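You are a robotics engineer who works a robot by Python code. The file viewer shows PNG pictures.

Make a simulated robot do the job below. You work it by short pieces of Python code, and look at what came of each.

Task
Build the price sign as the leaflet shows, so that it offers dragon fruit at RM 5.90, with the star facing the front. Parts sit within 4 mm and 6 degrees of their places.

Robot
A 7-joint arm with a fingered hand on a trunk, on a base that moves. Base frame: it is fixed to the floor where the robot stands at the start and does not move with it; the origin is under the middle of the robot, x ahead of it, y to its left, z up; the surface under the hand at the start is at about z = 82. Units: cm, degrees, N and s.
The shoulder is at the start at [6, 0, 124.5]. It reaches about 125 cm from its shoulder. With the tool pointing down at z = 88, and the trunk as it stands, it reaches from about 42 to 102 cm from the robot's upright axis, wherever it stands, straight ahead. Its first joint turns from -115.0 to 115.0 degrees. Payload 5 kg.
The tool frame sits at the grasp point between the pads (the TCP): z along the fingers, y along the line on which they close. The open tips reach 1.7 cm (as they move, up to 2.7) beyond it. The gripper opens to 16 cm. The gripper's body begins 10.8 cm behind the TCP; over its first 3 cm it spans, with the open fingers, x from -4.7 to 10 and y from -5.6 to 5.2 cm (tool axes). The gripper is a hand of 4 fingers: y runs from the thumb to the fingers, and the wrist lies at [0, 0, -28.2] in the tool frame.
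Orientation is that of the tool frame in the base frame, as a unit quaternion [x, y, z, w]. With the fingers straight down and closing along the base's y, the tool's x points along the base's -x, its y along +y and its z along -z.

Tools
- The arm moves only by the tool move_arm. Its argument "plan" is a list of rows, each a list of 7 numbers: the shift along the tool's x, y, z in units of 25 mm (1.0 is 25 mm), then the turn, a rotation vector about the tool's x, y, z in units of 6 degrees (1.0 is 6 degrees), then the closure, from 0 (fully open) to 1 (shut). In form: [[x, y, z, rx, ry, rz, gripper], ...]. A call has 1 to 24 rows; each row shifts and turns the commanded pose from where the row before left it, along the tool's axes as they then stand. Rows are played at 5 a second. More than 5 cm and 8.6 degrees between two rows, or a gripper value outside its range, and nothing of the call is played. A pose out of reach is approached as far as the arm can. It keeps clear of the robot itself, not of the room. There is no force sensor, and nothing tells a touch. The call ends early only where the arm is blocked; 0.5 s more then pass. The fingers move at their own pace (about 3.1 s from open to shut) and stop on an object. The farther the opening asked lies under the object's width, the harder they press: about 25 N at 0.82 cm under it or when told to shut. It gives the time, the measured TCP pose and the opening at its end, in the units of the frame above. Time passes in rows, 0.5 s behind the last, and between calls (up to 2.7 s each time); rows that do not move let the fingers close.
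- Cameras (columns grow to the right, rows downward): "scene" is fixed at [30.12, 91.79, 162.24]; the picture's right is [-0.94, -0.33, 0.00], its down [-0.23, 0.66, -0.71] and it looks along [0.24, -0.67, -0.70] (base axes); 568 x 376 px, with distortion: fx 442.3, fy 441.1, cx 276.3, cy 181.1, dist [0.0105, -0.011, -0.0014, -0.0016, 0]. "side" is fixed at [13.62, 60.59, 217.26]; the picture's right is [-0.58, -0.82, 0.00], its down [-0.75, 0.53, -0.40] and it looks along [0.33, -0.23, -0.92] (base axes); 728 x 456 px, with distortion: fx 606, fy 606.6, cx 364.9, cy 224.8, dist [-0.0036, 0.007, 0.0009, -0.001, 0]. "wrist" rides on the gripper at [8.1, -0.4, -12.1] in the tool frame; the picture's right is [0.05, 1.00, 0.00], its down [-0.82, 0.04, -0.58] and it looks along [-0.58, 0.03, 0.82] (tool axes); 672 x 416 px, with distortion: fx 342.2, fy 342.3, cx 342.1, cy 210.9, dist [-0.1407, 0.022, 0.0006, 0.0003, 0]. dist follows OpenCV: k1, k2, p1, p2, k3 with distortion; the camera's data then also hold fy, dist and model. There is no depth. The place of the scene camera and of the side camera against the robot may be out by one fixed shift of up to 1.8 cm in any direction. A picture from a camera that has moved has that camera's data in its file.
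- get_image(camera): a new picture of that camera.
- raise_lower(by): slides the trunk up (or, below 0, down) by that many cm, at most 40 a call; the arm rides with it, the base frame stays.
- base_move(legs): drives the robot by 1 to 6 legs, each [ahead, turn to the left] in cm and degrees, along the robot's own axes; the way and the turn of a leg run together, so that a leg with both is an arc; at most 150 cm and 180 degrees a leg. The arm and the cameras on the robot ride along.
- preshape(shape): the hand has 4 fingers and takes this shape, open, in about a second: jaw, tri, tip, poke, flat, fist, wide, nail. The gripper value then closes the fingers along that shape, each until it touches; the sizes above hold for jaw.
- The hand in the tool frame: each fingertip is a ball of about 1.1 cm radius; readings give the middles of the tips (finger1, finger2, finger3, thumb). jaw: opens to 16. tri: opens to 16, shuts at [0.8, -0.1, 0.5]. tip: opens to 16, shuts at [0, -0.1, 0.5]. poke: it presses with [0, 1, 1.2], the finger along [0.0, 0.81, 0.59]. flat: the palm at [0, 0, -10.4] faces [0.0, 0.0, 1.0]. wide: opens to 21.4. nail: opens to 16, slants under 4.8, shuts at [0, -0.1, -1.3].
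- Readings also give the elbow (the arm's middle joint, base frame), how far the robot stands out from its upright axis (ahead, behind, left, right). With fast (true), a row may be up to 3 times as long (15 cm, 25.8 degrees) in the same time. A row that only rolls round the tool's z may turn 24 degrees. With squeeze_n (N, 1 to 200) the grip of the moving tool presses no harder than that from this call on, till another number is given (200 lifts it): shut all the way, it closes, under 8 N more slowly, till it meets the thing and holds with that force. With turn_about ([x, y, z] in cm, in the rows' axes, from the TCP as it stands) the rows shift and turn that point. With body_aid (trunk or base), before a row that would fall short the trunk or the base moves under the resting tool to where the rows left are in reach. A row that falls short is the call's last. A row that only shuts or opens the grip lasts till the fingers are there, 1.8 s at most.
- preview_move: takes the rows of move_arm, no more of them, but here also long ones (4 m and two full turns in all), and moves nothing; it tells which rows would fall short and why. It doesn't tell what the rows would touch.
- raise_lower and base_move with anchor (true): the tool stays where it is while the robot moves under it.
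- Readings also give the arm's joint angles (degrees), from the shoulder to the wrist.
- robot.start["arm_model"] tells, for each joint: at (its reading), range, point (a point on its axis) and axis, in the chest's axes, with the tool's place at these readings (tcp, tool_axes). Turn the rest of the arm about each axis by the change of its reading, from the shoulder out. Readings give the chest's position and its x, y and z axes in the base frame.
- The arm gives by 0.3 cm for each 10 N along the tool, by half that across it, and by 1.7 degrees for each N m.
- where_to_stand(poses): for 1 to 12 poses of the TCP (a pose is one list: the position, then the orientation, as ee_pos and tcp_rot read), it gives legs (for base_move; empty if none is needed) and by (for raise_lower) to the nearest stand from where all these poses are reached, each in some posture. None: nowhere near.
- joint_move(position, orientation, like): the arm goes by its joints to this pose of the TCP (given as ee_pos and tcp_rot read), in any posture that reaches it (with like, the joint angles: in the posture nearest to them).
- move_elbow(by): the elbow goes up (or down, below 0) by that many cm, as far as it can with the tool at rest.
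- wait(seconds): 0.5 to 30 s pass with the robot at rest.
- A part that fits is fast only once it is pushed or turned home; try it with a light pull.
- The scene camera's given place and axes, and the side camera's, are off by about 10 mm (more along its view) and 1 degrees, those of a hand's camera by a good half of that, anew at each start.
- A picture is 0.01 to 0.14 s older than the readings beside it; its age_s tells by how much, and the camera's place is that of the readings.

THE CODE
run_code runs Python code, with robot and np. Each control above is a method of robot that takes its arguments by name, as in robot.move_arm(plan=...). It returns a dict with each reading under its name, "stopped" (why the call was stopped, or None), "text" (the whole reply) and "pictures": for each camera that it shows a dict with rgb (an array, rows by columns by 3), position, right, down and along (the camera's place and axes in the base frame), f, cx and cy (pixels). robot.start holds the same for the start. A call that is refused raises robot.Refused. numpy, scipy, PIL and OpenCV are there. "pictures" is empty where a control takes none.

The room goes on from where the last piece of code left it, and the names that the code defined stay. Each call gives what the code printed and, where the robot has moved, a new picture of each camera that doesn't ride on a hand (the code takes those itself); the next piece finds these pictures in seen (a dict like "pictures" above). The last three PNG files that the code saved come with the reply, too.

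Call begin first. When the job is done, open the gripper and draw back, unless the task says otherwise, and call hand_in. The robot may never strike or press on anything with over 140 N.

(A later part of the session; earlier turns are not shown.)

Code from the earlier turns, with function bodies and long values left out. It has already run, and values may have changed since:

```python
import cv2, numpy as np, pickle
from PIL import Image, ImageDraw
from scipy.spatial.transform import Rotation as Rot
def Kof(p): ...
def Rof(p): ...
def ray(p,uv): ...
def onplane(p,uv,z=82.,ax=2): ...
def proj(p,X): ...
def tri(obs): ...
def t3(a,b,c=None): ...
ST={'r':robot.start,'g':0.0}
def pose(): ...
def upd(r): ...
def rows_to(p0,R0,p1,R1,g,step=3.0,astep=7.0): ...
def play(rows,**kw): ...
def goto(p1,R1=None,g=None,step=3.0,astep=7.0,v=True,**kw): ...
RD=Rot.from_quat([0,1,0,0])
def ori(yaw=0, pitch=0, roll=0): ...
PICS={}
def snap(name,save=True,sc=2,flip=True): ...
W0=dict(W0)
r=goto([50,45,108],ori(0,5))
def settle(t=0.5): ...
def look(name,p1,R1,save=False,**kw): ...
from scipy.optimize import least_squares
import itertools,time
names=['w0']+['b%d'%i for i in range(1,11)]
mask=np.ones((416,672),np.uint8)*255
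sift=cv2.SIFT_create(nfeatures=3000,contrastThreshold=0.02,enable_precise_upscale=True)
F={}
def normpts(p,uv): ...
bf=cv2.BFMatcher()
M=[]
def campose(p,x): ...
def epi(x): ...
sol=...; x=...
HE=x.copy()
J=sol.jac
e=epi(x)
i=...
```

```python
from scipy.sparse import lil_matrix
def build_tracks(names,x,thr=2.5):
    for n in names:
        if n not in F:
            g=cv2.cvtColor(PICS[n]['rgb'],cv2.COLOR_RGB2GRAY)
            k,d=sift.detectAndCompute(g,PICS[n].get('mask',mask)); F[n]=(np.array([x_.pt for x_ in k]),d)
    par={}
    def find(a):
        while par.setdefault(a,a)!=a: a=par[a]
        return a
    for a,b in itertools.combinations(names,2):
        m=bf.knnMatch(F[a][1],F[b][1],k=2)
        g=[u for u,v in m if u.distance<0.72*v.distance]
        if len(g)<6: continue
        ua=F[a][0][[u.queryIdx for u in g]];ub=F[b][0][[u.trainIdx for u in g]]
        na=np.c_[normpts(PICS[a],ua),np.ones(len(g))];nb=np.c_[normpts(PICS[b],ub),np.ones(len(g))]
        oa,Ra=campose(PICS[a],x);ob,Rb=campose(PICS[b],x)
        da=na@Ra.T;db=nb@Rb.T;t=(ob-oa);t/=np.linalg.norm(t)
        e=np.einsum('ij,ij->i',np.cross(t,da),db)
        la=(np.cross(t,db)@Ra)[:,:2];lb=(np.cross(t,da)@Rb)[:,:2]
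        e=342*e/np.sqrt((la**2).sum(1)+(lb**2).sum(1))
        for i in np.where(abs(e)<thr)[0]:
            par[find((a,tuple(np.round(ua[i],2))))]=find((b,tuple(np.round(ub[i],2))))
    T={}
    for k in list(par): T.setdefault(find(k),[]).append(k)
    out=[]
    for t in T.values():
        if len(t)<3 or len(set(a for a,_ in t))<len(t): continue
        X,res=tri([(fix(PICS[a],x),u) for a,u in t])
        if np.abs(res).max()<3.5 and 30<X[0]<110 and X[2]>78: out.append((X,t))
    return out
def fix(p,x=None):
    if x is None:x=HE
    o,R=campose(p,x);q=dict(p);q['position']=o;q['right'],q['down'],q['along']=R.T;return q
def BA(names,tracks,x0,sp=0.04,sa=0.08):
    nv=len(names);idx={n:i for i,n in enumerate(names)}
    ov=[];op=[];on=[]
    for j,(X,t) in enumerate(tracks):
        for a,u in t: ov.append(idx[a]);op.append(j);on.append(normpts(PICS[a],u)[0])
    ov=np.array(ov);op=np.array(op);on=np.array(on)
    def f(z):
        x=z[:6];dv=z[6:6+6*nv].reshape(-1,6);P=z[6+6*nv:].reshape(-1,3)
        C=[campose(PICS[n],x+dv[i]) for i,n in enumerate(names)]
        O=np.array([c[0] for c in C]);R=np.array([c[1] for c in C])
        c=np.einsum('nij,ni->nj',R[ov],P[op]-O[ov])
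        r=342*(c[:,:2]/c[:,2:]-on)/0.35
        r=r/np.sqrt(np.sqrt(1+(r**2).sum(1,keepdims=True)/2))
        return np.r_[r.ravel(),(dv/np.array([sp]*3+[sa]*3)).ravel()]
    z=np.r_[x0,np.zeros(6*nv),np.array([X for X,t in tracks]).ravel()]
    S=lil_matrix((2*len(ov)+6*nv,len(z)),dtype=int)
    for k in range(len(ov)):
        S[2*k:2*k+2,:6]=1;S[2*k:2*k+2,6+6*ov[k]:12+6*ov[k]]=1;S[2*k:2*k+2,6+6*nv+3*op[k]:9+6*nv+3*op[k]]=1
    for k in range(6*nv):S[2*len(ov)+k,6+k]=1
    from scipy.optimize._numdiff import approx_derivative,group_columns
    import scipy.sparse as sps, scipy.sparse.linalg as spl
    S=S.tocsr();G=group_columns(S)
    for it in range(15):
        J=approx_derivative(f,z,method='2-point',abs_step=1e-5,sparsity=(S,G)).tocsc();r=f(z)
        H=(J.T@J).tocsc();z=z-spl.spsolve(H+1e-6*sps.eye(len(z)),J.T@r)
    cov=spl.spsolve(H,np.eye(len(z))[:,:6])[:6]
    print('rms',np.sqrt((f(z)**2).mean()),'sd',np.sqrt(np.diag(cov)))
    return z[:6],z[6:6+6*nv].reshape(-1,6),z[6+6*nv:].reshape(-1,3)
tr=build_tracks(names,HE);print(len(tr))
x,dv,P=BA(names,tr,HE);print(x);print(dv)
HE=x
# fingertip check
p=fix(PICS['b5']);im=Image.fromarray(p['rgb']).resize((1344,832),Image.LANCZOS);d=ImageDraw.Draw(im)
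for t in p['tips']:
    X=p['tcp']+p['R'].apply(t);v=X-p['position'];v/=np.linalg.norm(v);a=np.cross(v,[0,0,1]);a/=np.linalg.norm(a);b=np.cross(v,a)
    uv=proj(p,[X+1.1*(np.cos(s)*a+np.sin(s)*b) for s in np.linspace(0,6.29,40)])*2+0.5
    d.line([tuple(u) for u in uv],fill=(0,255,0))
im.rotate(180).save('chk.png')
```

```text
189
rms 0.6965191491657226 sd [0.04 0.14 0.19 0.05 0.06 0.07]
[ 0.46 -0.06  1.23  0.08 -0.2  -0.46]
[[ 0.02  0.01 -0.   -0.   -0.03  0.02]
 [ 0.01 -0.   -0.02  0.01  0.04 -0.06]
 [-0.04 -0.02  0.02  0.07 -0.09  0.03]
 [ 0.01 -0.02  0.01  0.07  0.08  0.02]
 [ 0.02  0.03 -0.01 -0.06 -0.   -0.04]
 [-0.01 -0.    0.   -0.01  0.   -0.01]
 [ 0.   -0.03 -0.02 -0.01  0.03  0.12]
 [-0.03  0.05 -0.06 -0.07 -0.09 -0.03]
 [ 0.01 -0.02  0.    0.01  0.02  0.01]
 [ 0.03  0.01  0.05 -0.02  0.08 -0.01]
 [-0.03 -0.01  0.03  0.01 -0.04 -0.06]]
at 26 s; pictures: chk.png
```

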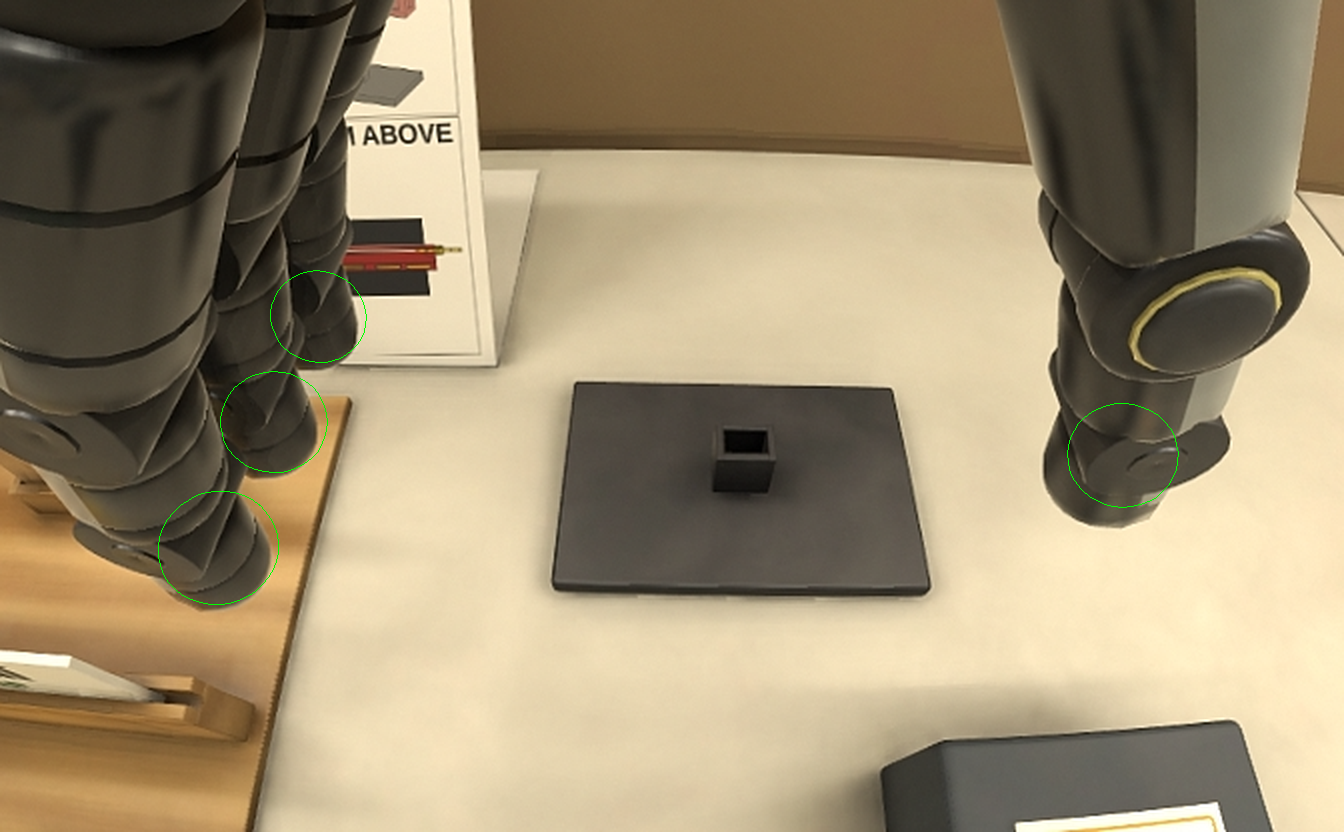

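```python
def rx(a): return Rot.from_euler('x',a,degrees=True)
look('c1',[62,40,114],ori(0,0,0))
look('c2',[58,52,111],ori(0,-30,0),True)
look('c3',[62,32,111],ori(0,-30,0),True)
look('c4',[58,35,114],rx(30)*ori(0,0,0))
look('c5',[58,35,114],rx(-30)*ori(0,0,0))
look('c6',[56,40,112],ori(0,35,0))
look('c7',[52,50,104],ori(0,25,0),True)
```

```text
c1 [ 61.88  40.1  114.02] [-26.5, 30.9, 12.6, 95.2, -8.2, 55.1, -47.5]
c2 [ 58.31  52.13 111.09] [-27.5, 52.1, 19.9, 66.7, 4.7, 85.3, -48.2]
c3 [ 61.77  31.79 110.96] [-13.2, 43.2, 17.5, 83.3, 2.1, 81.3, -61.8]
c4 [ 57.98  34.86 113.97] [6.0, 24.2, 33.5, 116.6, 26.3, 33.3, -87.3]
c5 [ 58.02  35.12 113.97] [-36.9, 35.4, 9.1, 92.1, -26.4, 77.1, -32.9]
c6 [ 55.85  39.73 112.06] [-52.9, 20.6, -3.6, 123.1, -65.3, 27.6, 16.9]
c7 [ 52.06  50.28 104.21] [-51.1, 32.2, 5.6, 112.1, -50.7, 30.5, 8.6]
at 44 s; pictures: scene, side, c2.png, c3.png, c7.png
```

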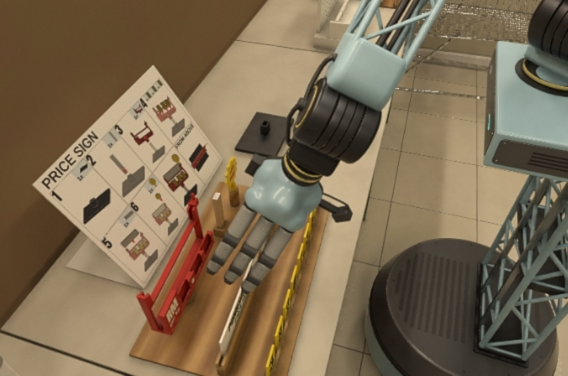

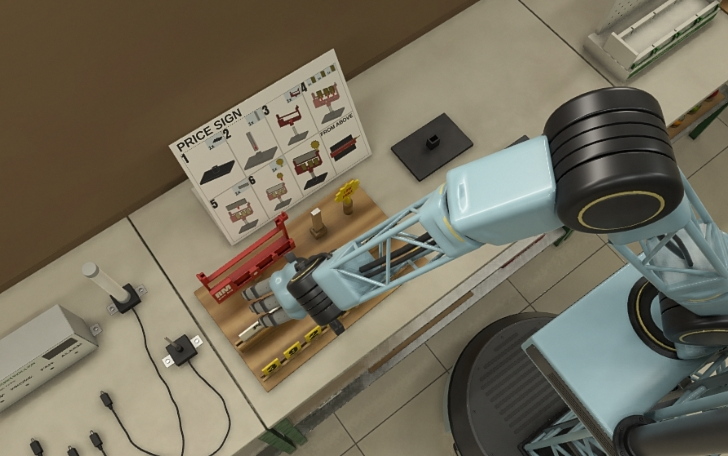

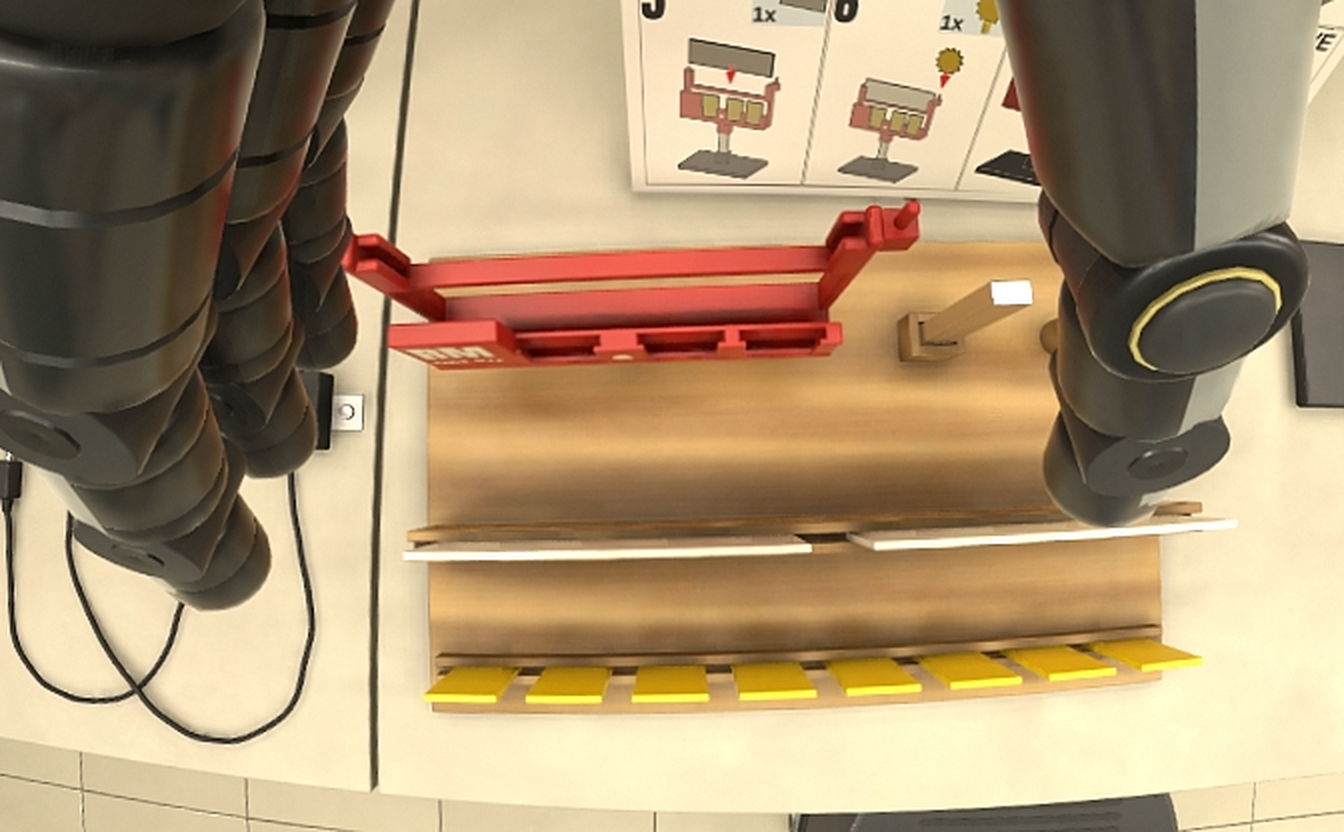

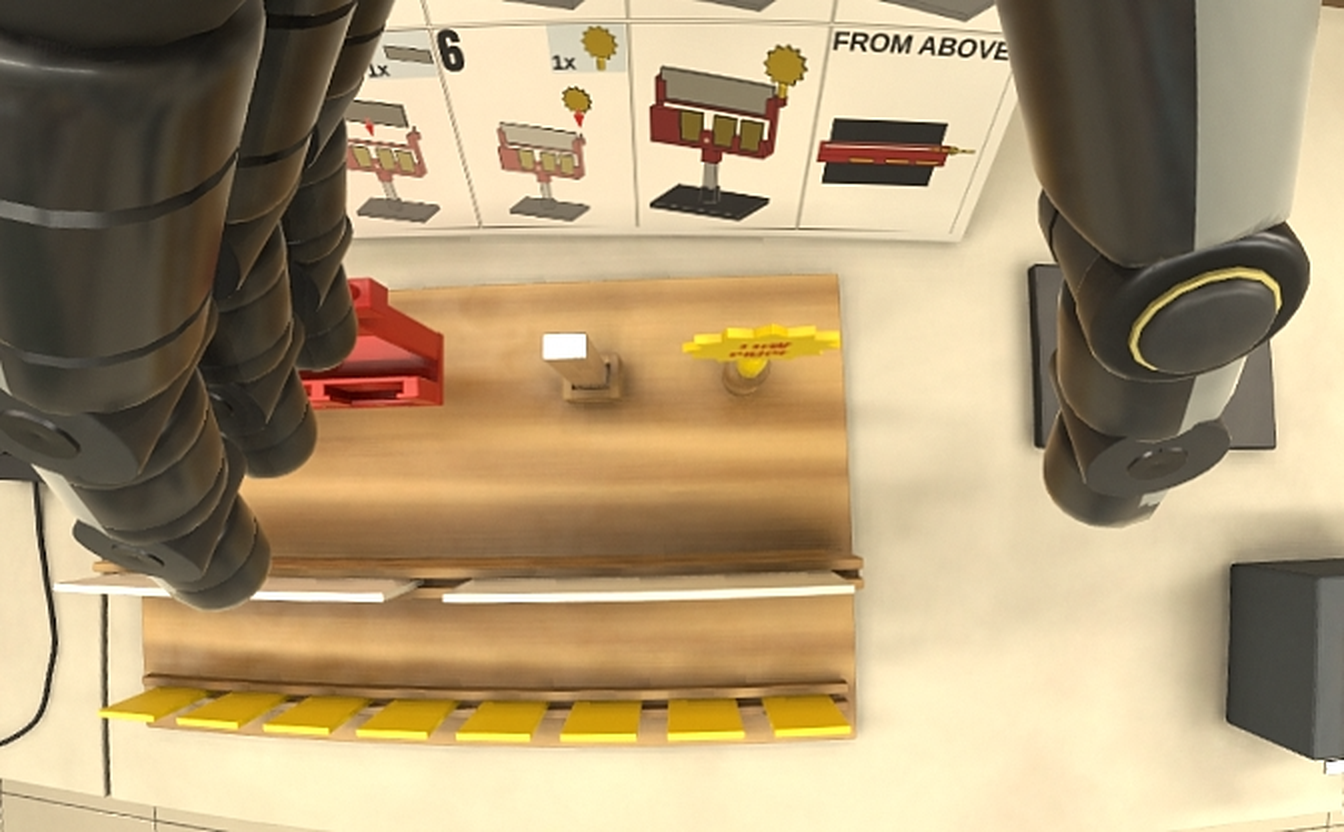

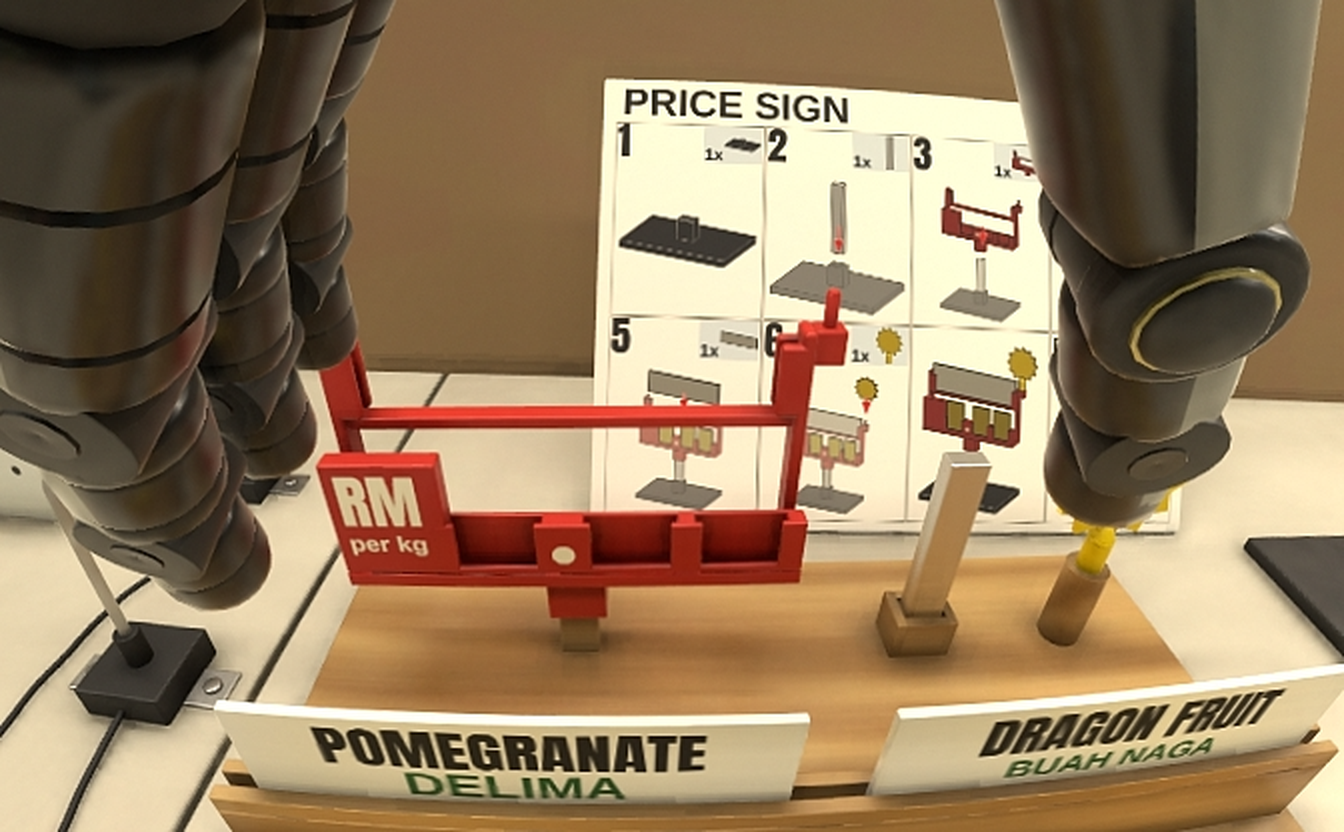

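```python
names=['w0']+['b%d'%i for i in range(1,11)]+['c%d'%i for i in range(1,8)]
tr=build_tracks(names,HE);print(len(tr))
x,dv,P=BA(names,tr,HE);print(x);print(np.abs(dv).mean(0))
HE=x
for n,d_ in zip(names,dv): PICS[n]['dv']=d_
def cam(n):
    p=PICS[n]; return fix(p,HE+p.get('dv',0))
def U(u,v): return np.array([671.5-u/2,415.5-v/2])   # from the 2x flipped picture (edge-based coordinates)
def T(*obs,label=''):
    X,res=tri([(cam(n),U(u,v)) for n,u,v in obs]); print(label,X,'res',np.abs(res).max()); return X
T(('b1',833,346),('b2',783,160),('c2',1011,292),('c3',565,346),('c7',966,459),label='post top')
T(('b1',699,205),('c2',913,204),('c7',834,291),label='peg top')
T(('b1',479,426),('b2',447,247),('c2',623,357),('c7',563,555),label='dot')
T(('b4',964,521),('b5',745,441),('b1',1304,431),label='socket')
T(('b4',822,427),('b5',575,382),('c3',1030,266),label='base BL')
T(('b4',772,590),('b5',552,583),('c3',1036,446),label='base FL')
T(('b4',1081,688),('b5',931,587),('c3',1276,447),label='base FR')
T(('b2',206,654),('c2',433,711),label='tray FL')
T(('b2',1077,632),('c3',856,738),label='tray FR')
T(('b2',957,237),('c3',837,274),('b4',631,382),('b5',351,397),label='tray BR')
```

```text
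387
rms 0.7000609514997401 sd [0.03 0.03 0.04 0.04 0.04 0.05]
[ 0.44  0.2   0.88  0.04 -0.14 -0.44]
[0.02 0.03 0.02 0.04 0.05 0.04]
post top [66.51 37.2  94.79] res 1.7
peg top [ 67.2   44.42 102.22] res 1.7
dot [63.18 55.23 90.94] res 1.8
socket [70.17  0.19 86.2 ] res 0.8
base BL [75.62  9.3  82.87] res 1.2
base FL [63.91  8.95 82.63] res 1.3
base FR [64.44 -8.78 83.28] res 0.9
tray FL [41.72 66.62 82.68] res 0.5
tray FR [45.46 20.09 83.  ] res 0.4
tray BR [74.09 22.15 82.76] res 0.9
at 44 s; pictures: none, as the robot has not moved
```

```python
goto([54,52,110],ori(4.6,10,0),v=False)
look('d1',[61,54,106],ori(4.6,-10,0),True)
look('d2',[62,54,107],ori(4.6,-35,0),True)
goto([64,50,112],ori(4.6,0,0),v=False)
look('d3',[64,41,108],ori(4.6,0,-90),True)
```

```text
d1 [ 60.8   53.91 105.6 ] [-26.8, 50.2, 26.7, 76.0, -14.8, 65.5, -41.5]
d2 [ 62.05  54.14 107.29] [-26.1, 66.0, 30.5, 48.3, -5.5, 97.3, -47.5]
d3 [ 63.83  40.99 108.01] [-5.5, 43.7, 44.3, 94.2, -35.4, 56.9, -122.8]
at 54 s; pictures: scene, side, d1.png, d2.png, d3.png
```

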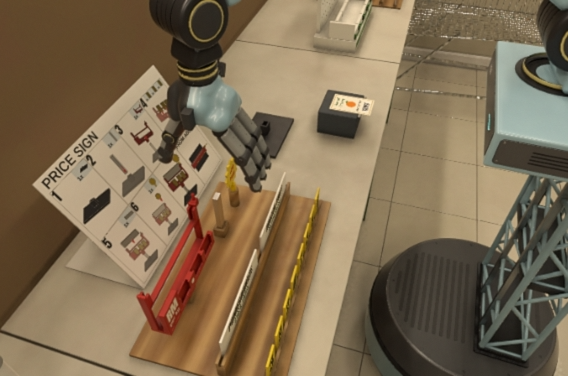

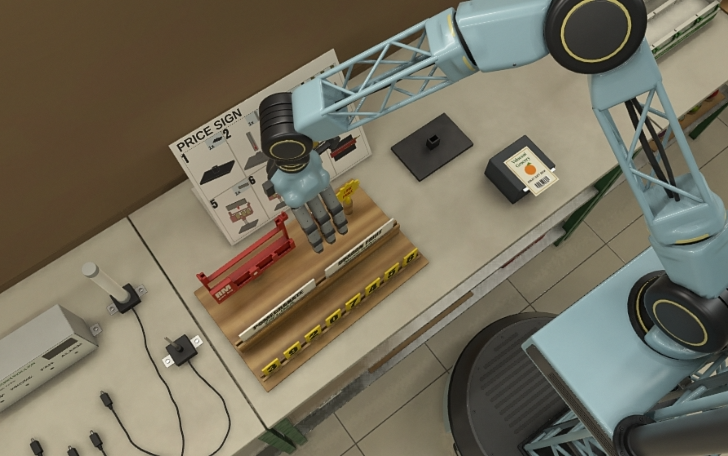

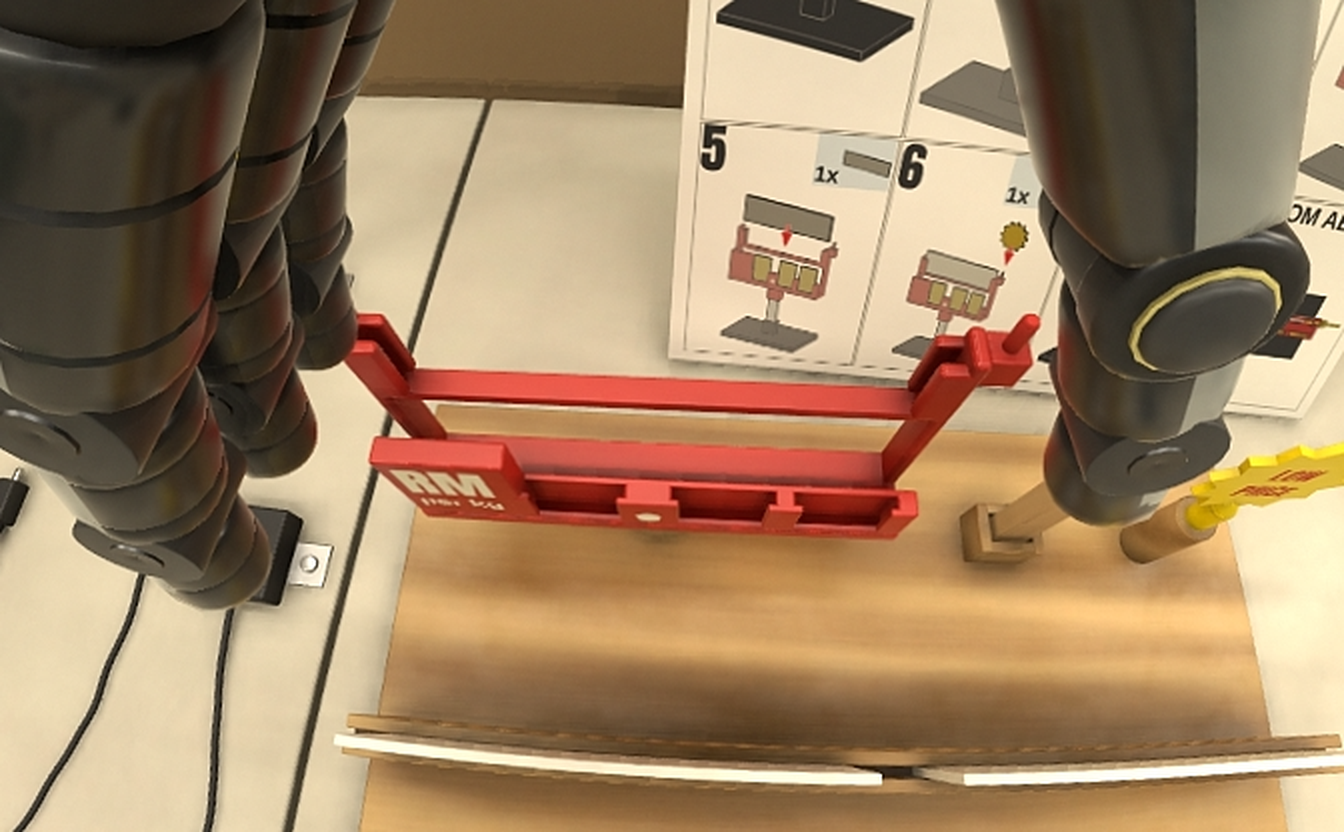

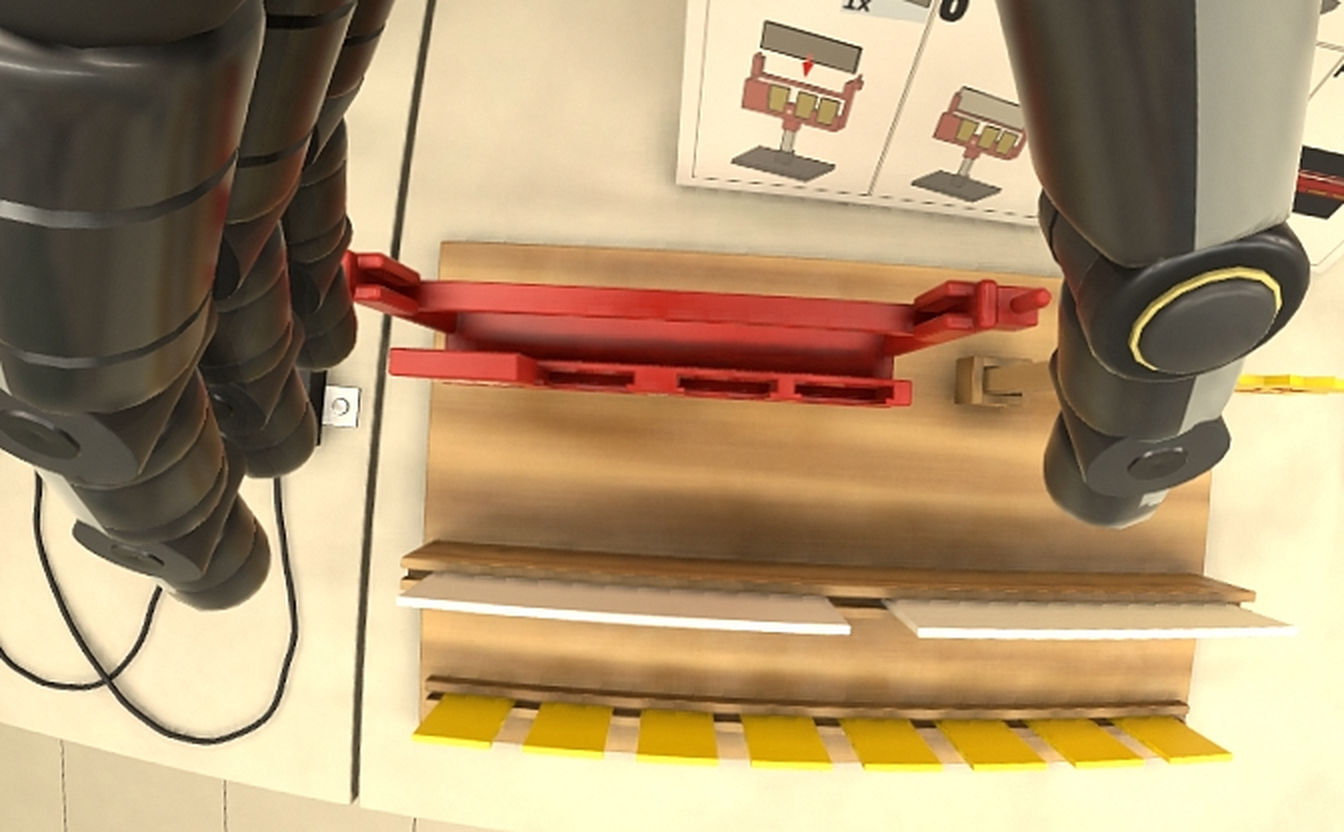

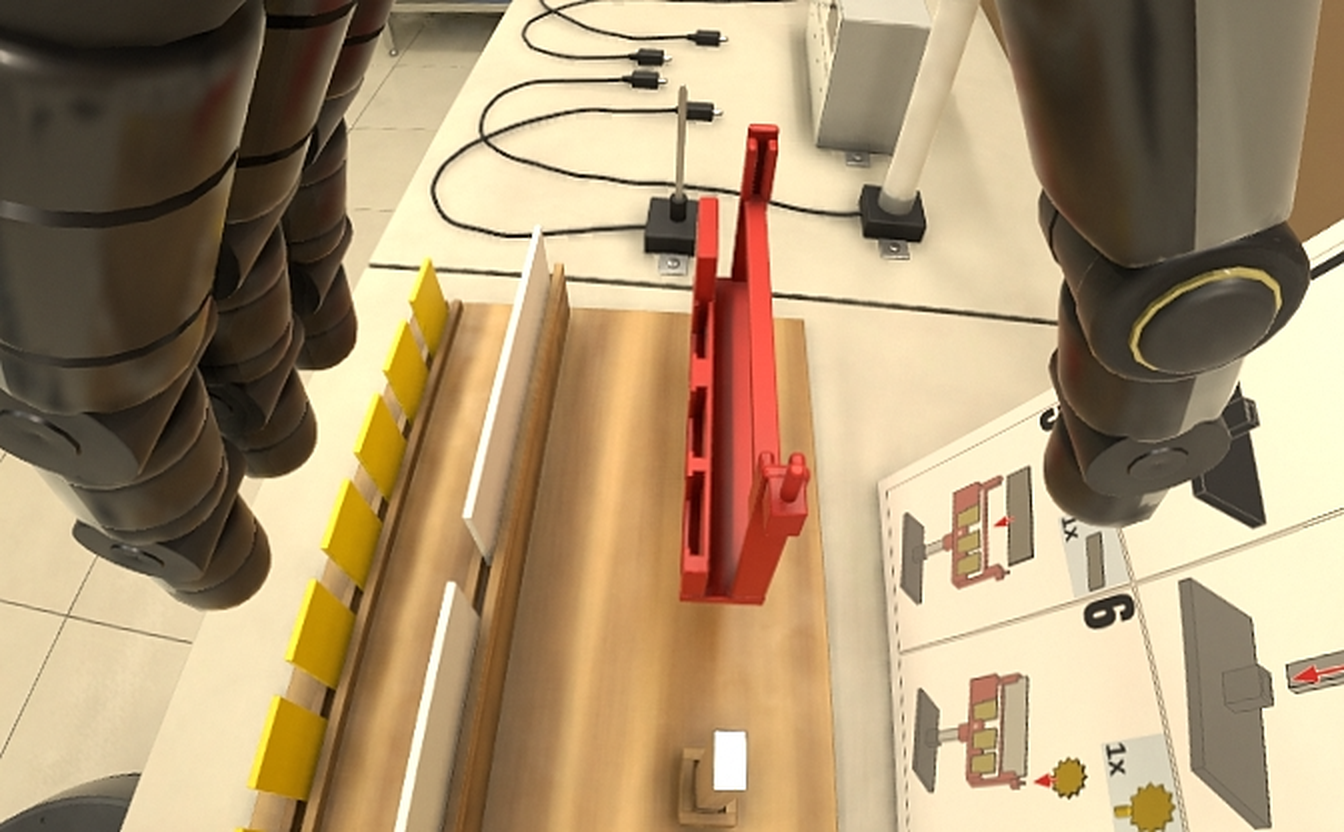

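```python
names=names+['d1','d2','d3']
tr=build_tracks(names,HE);print(len(tr))
x,dv,P=BA(names,tr,HE);print(x)
HE=x
for n,d_ in zip(names,dv): PICS[n]['dv']=d_
from PIL import ImageFont
try: FONT=ImageFont.load_default(size=13)
except: FONT=ImageFont.load_default()
def zoom(n,u0,v0,w,h,s=None,segs=None,gamma=1.0,grid=20):
    # region given in the coordinates of the 2x flipped picture
    p=cam(n) if isinstance(n,str) else n
    if s is None:s=min(900/w,700/h)
    W,H=int(w*s),int(h*s)
    uu,vv=np.meshgrid(u0+(np.arange(W)+.5)/s,v0+(np.arange(H)+.5)/s)
    img=cv2.remap(p['rgb'],(671.5-uu/2).astype('f4'),(415.5-vv/2).astype('f4'),cv2.INTER_CUBIC)
    if gamma!=1: img=(255*(img/255.)**gamma).astype('u1')
    im=Image.fromarray(img);d=ImageDraw.Draw(im,'RGBA')
    if grid:
        for u in range(int(np.ceil(u0/grid))*grid,int(u0+w),grid):
            d.line([((u-u0)*s,0),((u-u0)*s,H)],fill=(0,200,255,50));d.text(((u-u0)*s+2,0),str(u),fill=(0,0,255),font=FONT)
        for v in range(int(np.ceil(v0/grid))*grid,int(v0+h),grid):
            d.line([(0,(v-v0)*s),(W,(v-v0)*s)],fill=(0,200,255,50));d.text((0,(v-v0)*s),str(v),fill=(0,0,255),font=FONT)
    for sg in (segs or []):
        a,b=np.array(sg[0]),np.array(sg[1]);col=sg[2] if len(sg)>2 else (0,255,0,220)
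        uv=proj(p,[a+(b-a)*t for t in np.linspace(0,1,8)])
        d.line([(((671.5-u)*2-u0)*s,((415.5-v)*2-v0)*s) for u,v in uv],fill=col)
    return im
def rect(n,O,ex,ey,xr,yr,s=50,gamma=1.0,grid=1):
    # picture of the plane O+a*ex+b*ey; a to the right, b upward
    p=cam(n) if isinstance(n,str) else n
    W,H=int((xr[1]-xr[0])*s),int((yr[1]-yr[0])*s)
    a,b=np.meshgrid(xr[0]+(np.arange(W)+.5)/s,yr[1]-(np.arange(H)+.5)/s)
    X=np.array(O)+a[...,None]*np.array(ex)+b[...,None]*np.array(ey)
    c=(X-p['position'])@Rof(p).T;xn,yn=c[...,0]/c[...,2],c[...,1]/c[...,2];r2=xn**2+yn**2
    k1,k2,p1,p2,_=p['dist'];k=1+k1*r2+k2*r2**2
    u=p['f']*(xn*k+2*p1*xn*yn+p2*(r2+2*xn**2))+p['cx'];v=p['fy']*(yn*k+p1*(r2+2*yn**2)+2*p2*xn*yn)+p['cy']
    img=cv2.remap(p['rgb'],u.astype('f4'),v.astype('f4'),cv2.INTER_CUBIC)
    if gamma!=1: img=(255*(img/255.)**gamma).astype('u1')
    im=Image.fromarray(img);d=ImageDraw.Draw(im,'RGBA')
    if grid:
        for g in np.arange(np.ceil(xr[0]/grid)*grid,xr[1],grid):
            d.line([((g-xr[0])*s,0),((g-xr[0])*s,H)],fill=(0,200,255,90));d.text(((g-xr[0])*s+2,0),'%g'%round(g,2),fill=(0,0,255),font=FONT)
        for g in np.arange(np.ceil(yr[0]/grid)*grid,yr[1],grid):
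            d.line([(0,(yr[1]-g)*s),(W,(yr[1]-g)*s)],fill=(0,200,255,90));d.text((0,(yr[1]-g)*s),'%g'%round(g,2),fill=(0,0,255),font=FONT)
    return im
def sheet(ims,name,cols=1):
    rows=[ims[i:i+cols] for i in range(0,len(ims),cols)]
    W=max(sum(i.width+4 for i in r) for r in rows);H=sum(max(i.height for i in r)+4 for r in rows)
    o=Image.new('RGB',(W,H),'white');y=0
    for r in rows:
        x=0
        for i in r:o.paste(i,(x,y));x+=i.width+4
        y+=max(i.height for i in r)+4
    o.save(name+'.png')
sheet([zoom('c7',300,270,570,400,2.4)],'z1')
sheet([zoom('d1',330,300,720,260,2),zoom('d2',330,230,730,200,2)],'z2')
sheet([zoom('d3',660,110,170,250,3.6),zoom('d3',660,370,170,250,3.6)],'z3',2)
```

```text
420
rms 0.7212602039673129 sd [0.02 0.03 0.04 0.03 0.04 0.04]
[ 0.44  0.21  0.87  0.05 -0.13 -0.43]
at 54 s; pictures: z1.png, z2.png, z3.png
```

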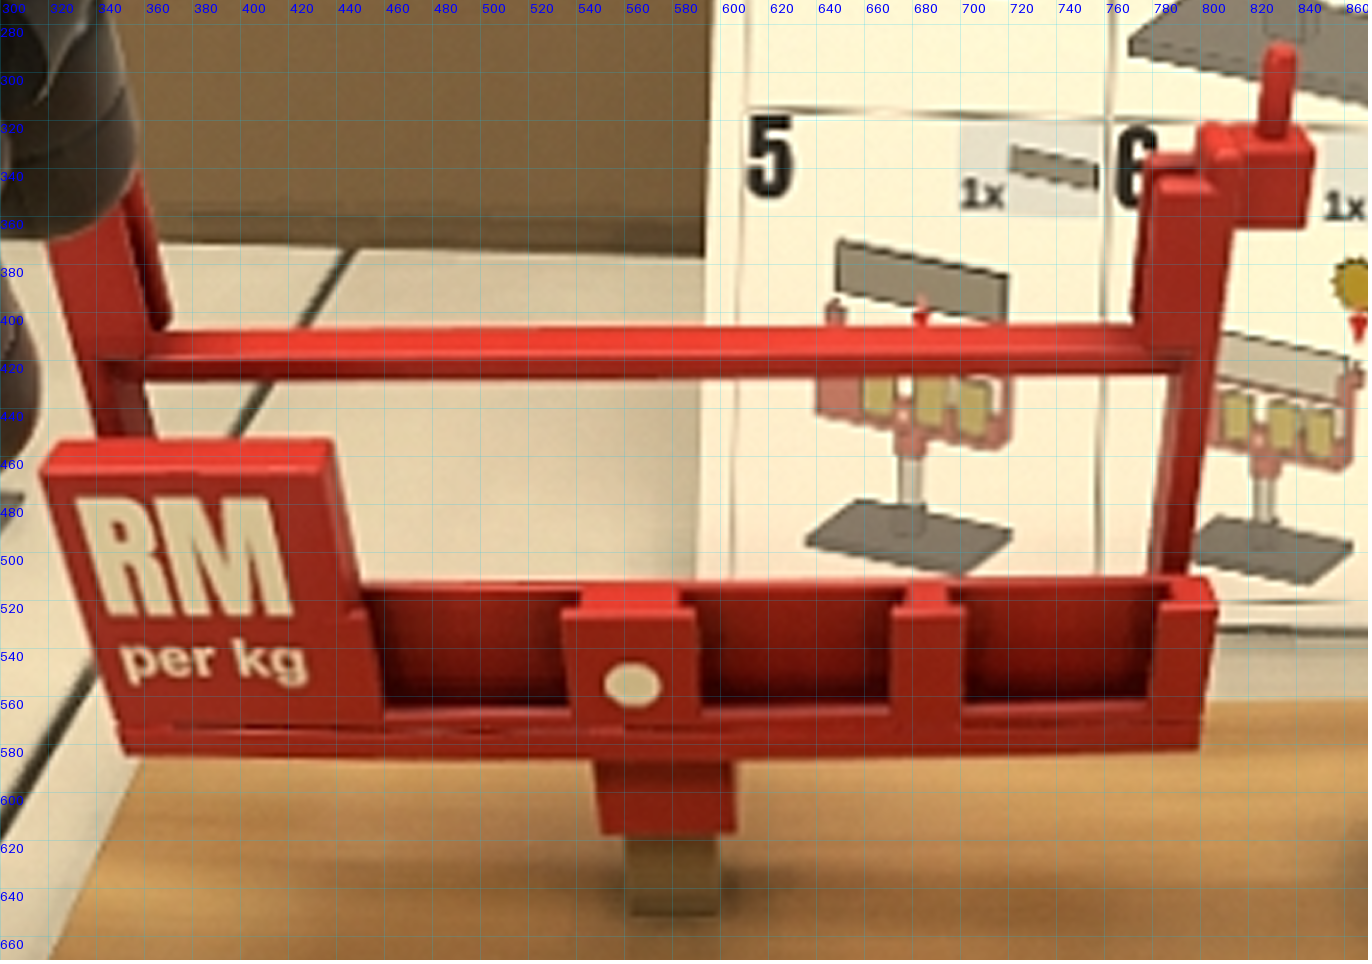

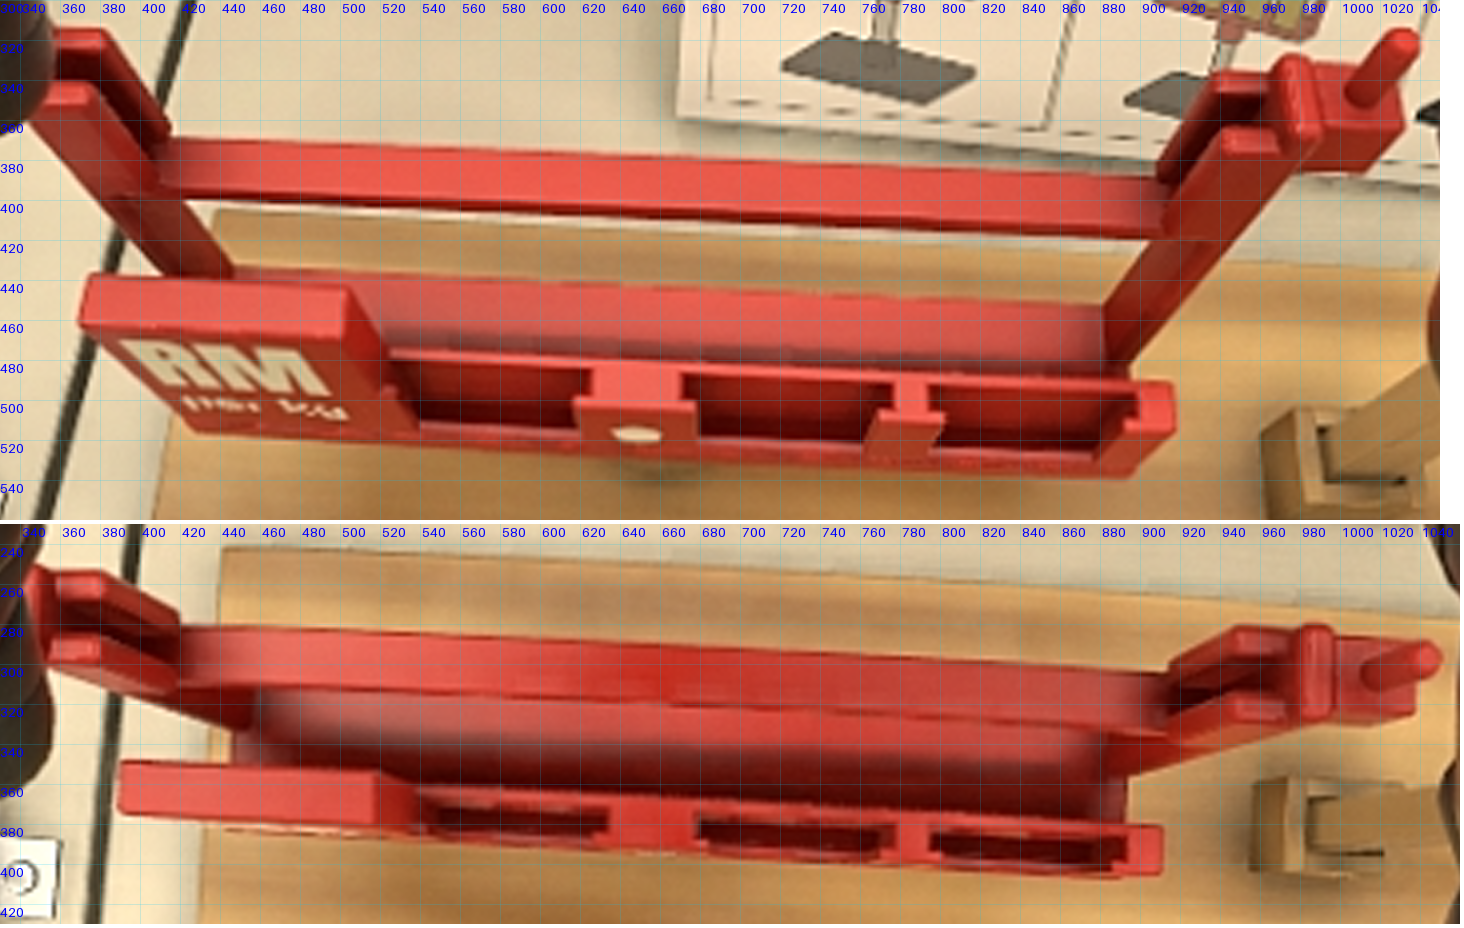

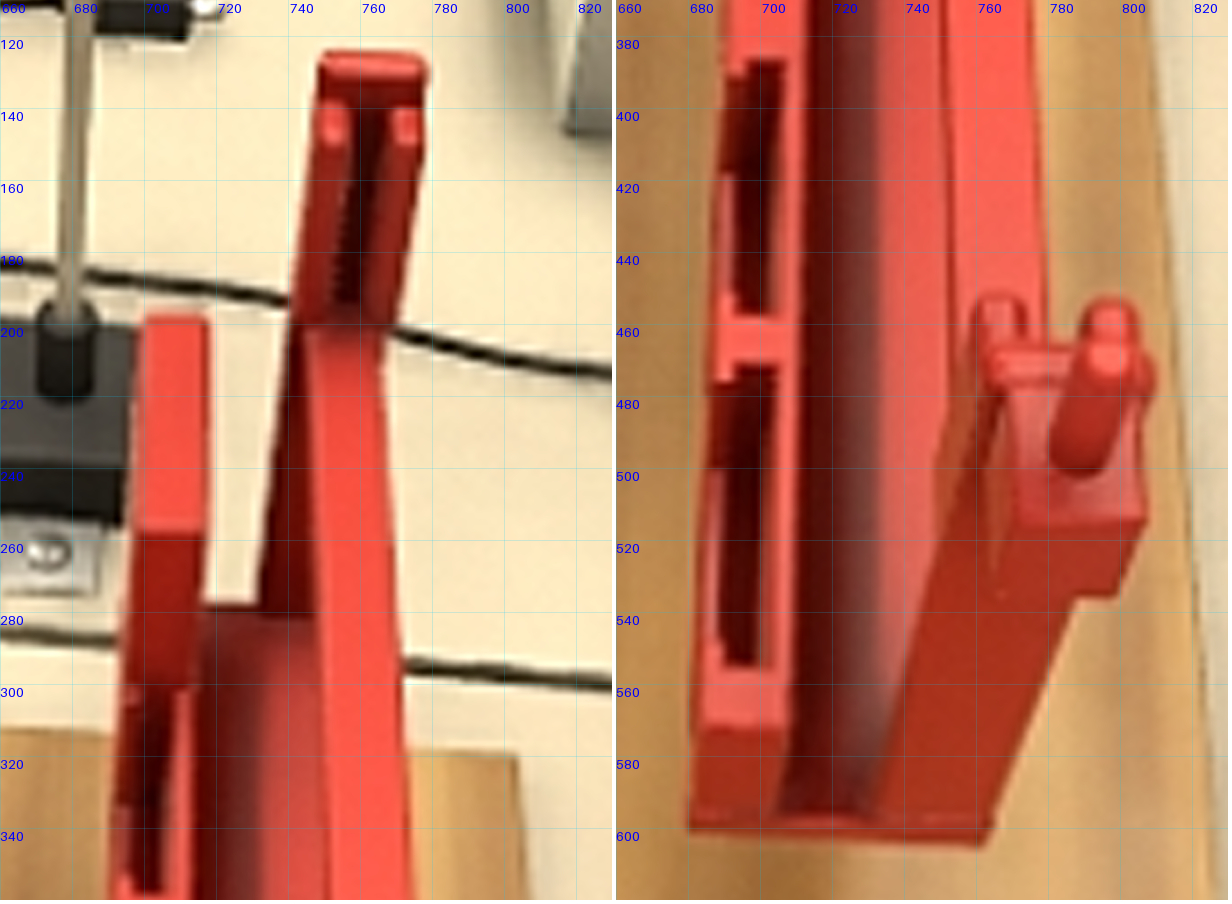

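```python
RT=Rot.from_euler('z',4.6,degrees=True);OT=np.array([65.,54.,0])
def toT(X): return RT.inv().apply(np.array(X)-OT)
def frT(X): return RT.apply(X)+OT
def TT(*obs,label=''):
    X,res=tri([(cam(n),U(u,v)) for n,u,v in obs]); print(label,X,'tray',toT(X),'res',np.abs(res).max(1)); return X
a=TT(('c7',317,468),('d1',369,462),('d2',389,374),('d3',698,198),label='RM TFL')
TT(('c7',324,453),('d1',374,436.5),('d2',391,348.5),('d3',718,197.5),label='RM TBL')
TT(('c7',431,467),('d1',502,468.5),('d2',518,380),('d3',696,257.5),label='RM TFR')
TT(('c7',438,453),('d1',504,443),('d2',518,353.5),('d3',717,258),label='RM TBR')
TT(('c7',807.5,521),('d1',917,515),('d2',911,405),('d3',683.5,571),label='P TFR')
TT(('c7',803,510),('d1',916.5,491),('d2',911,381),('d3',708,571.5),label='P TBR')
TT(('c7',799,581),('d1',895,538.5),('d3',680,600.5),label='BFR')
TT(('c7',352,584),('d1',427,515),label='BFL')
TT(('c7',834,291),('d1',1031,321),('d2',1043,297),('d3',797,465),label='peg')
TT(('c7',563.5,555),('d1',648.5,516.5),('b1',479,426),('b2',447,247),label='dot')
TT(('c7',847,331),('d1',1032,363),('d2',1037,324),('d3',771,514),label='pegblock TFR')
TT(('d1',953,370),('d2',959,321),('d3',766,459),label='right front lip top')
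TT(('d1',953,340),('d2',959,286),('d3',797,459),label='right back lip top')
TT(('d1',363,346),('d2',368,293),('d3',752,144),label='left front lip top')
TT(('d1',370,318),('d2',368,258),('d3',773,144),label='left back lip top')
sheet([zoom('c7',520,570,120,100,4),zoom('b1',450,420,120,100,4),zoom('b2',420,240,120,100,4),zoom('c7',860,440,150,230,3),zoom('b2',710,140,150,230,3),zoom('b2',850,110,170,230,3)],'z1',3)
sheet([zoom('b5',690,410,110,100,5,gamma=.5,grid=10),zoom('b4',900,485,110,100,5,gamma=.5,grid=10),zoom('w0',985,660,110,100,5,gamma=.5,grid=10),zoom('b1',1240,395,104,100,5,gamma=.5,grid=10)],'z2',2)
```

```text
RM TFL [62.46 65.46 95.3 ] tray [-1.62 11.62 95.3 ] res [0.5 1.1 0.4 0.7]
RM TBL [63.48 65.57 95.36] tray [-0.58 11.65 95.36] res [0.2 0.6 0.5 0.1]
RM TFR [62.87 60.43 95.41] tray [-1.6   6.58 95.41] res [0.9 1.3 0.7 0.9]
RM TBR [63.9  60.55 95.41] tray [-0.57  6.61 95.41] res [0.2 0.7 0.4 0.4]
P TFR [64.14 44.59 92.62] tray [-1.61 -9.31 92.62] res [0.6 0.9 0.2 0.6]
P TBR [65.14 44.66 92.53] tray [-0.61 -9.32 92.53] res [0.3 0.4 0.3 0.2]
BFR [64.11 44.47 89.14] tray [-1.65 -9.43 89.14] res [0.2 0.2 0. ]
BFL [62.5  65.4  88.63] tray [-1.58 11.56 88.63] res [0.3 0.3]
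peg [ 67.13  44.4  102.2 ] tray [  1.36  -9.74 102.2 ] res [0.5 0.3 0.1 0.6]
dot [63.27 55.3  90.85] tray [-1.62  1.44 90.85] res [0.9 0.4 1.7 0.7]
pegblock TFR [ 66.69  43.63 100.59] tray [  0.85 -10.47 100.59] res [0.4 0.8 0.4 1. ]
right front lip top [66.49 45.93 99.95] tray [ 0.84 -8.16 99.95] res [0.5 0.3 0.5]
right back lip top [ 67.53  46.01 100.06] tray [  1.88  -8.17 100.06] res [1.  1.  0.8]
left front lip top [65.   64.75 99.59] tray [ 0.87 10.71 99.59] res [0.9 0.6 0.4]
left back lip top [66.1  64.9  99.61] tray [ 1.97 10.78 99.61] res [0.5 0.4 0.4]
at 54 s; pictures: z1.png, z2.png
```

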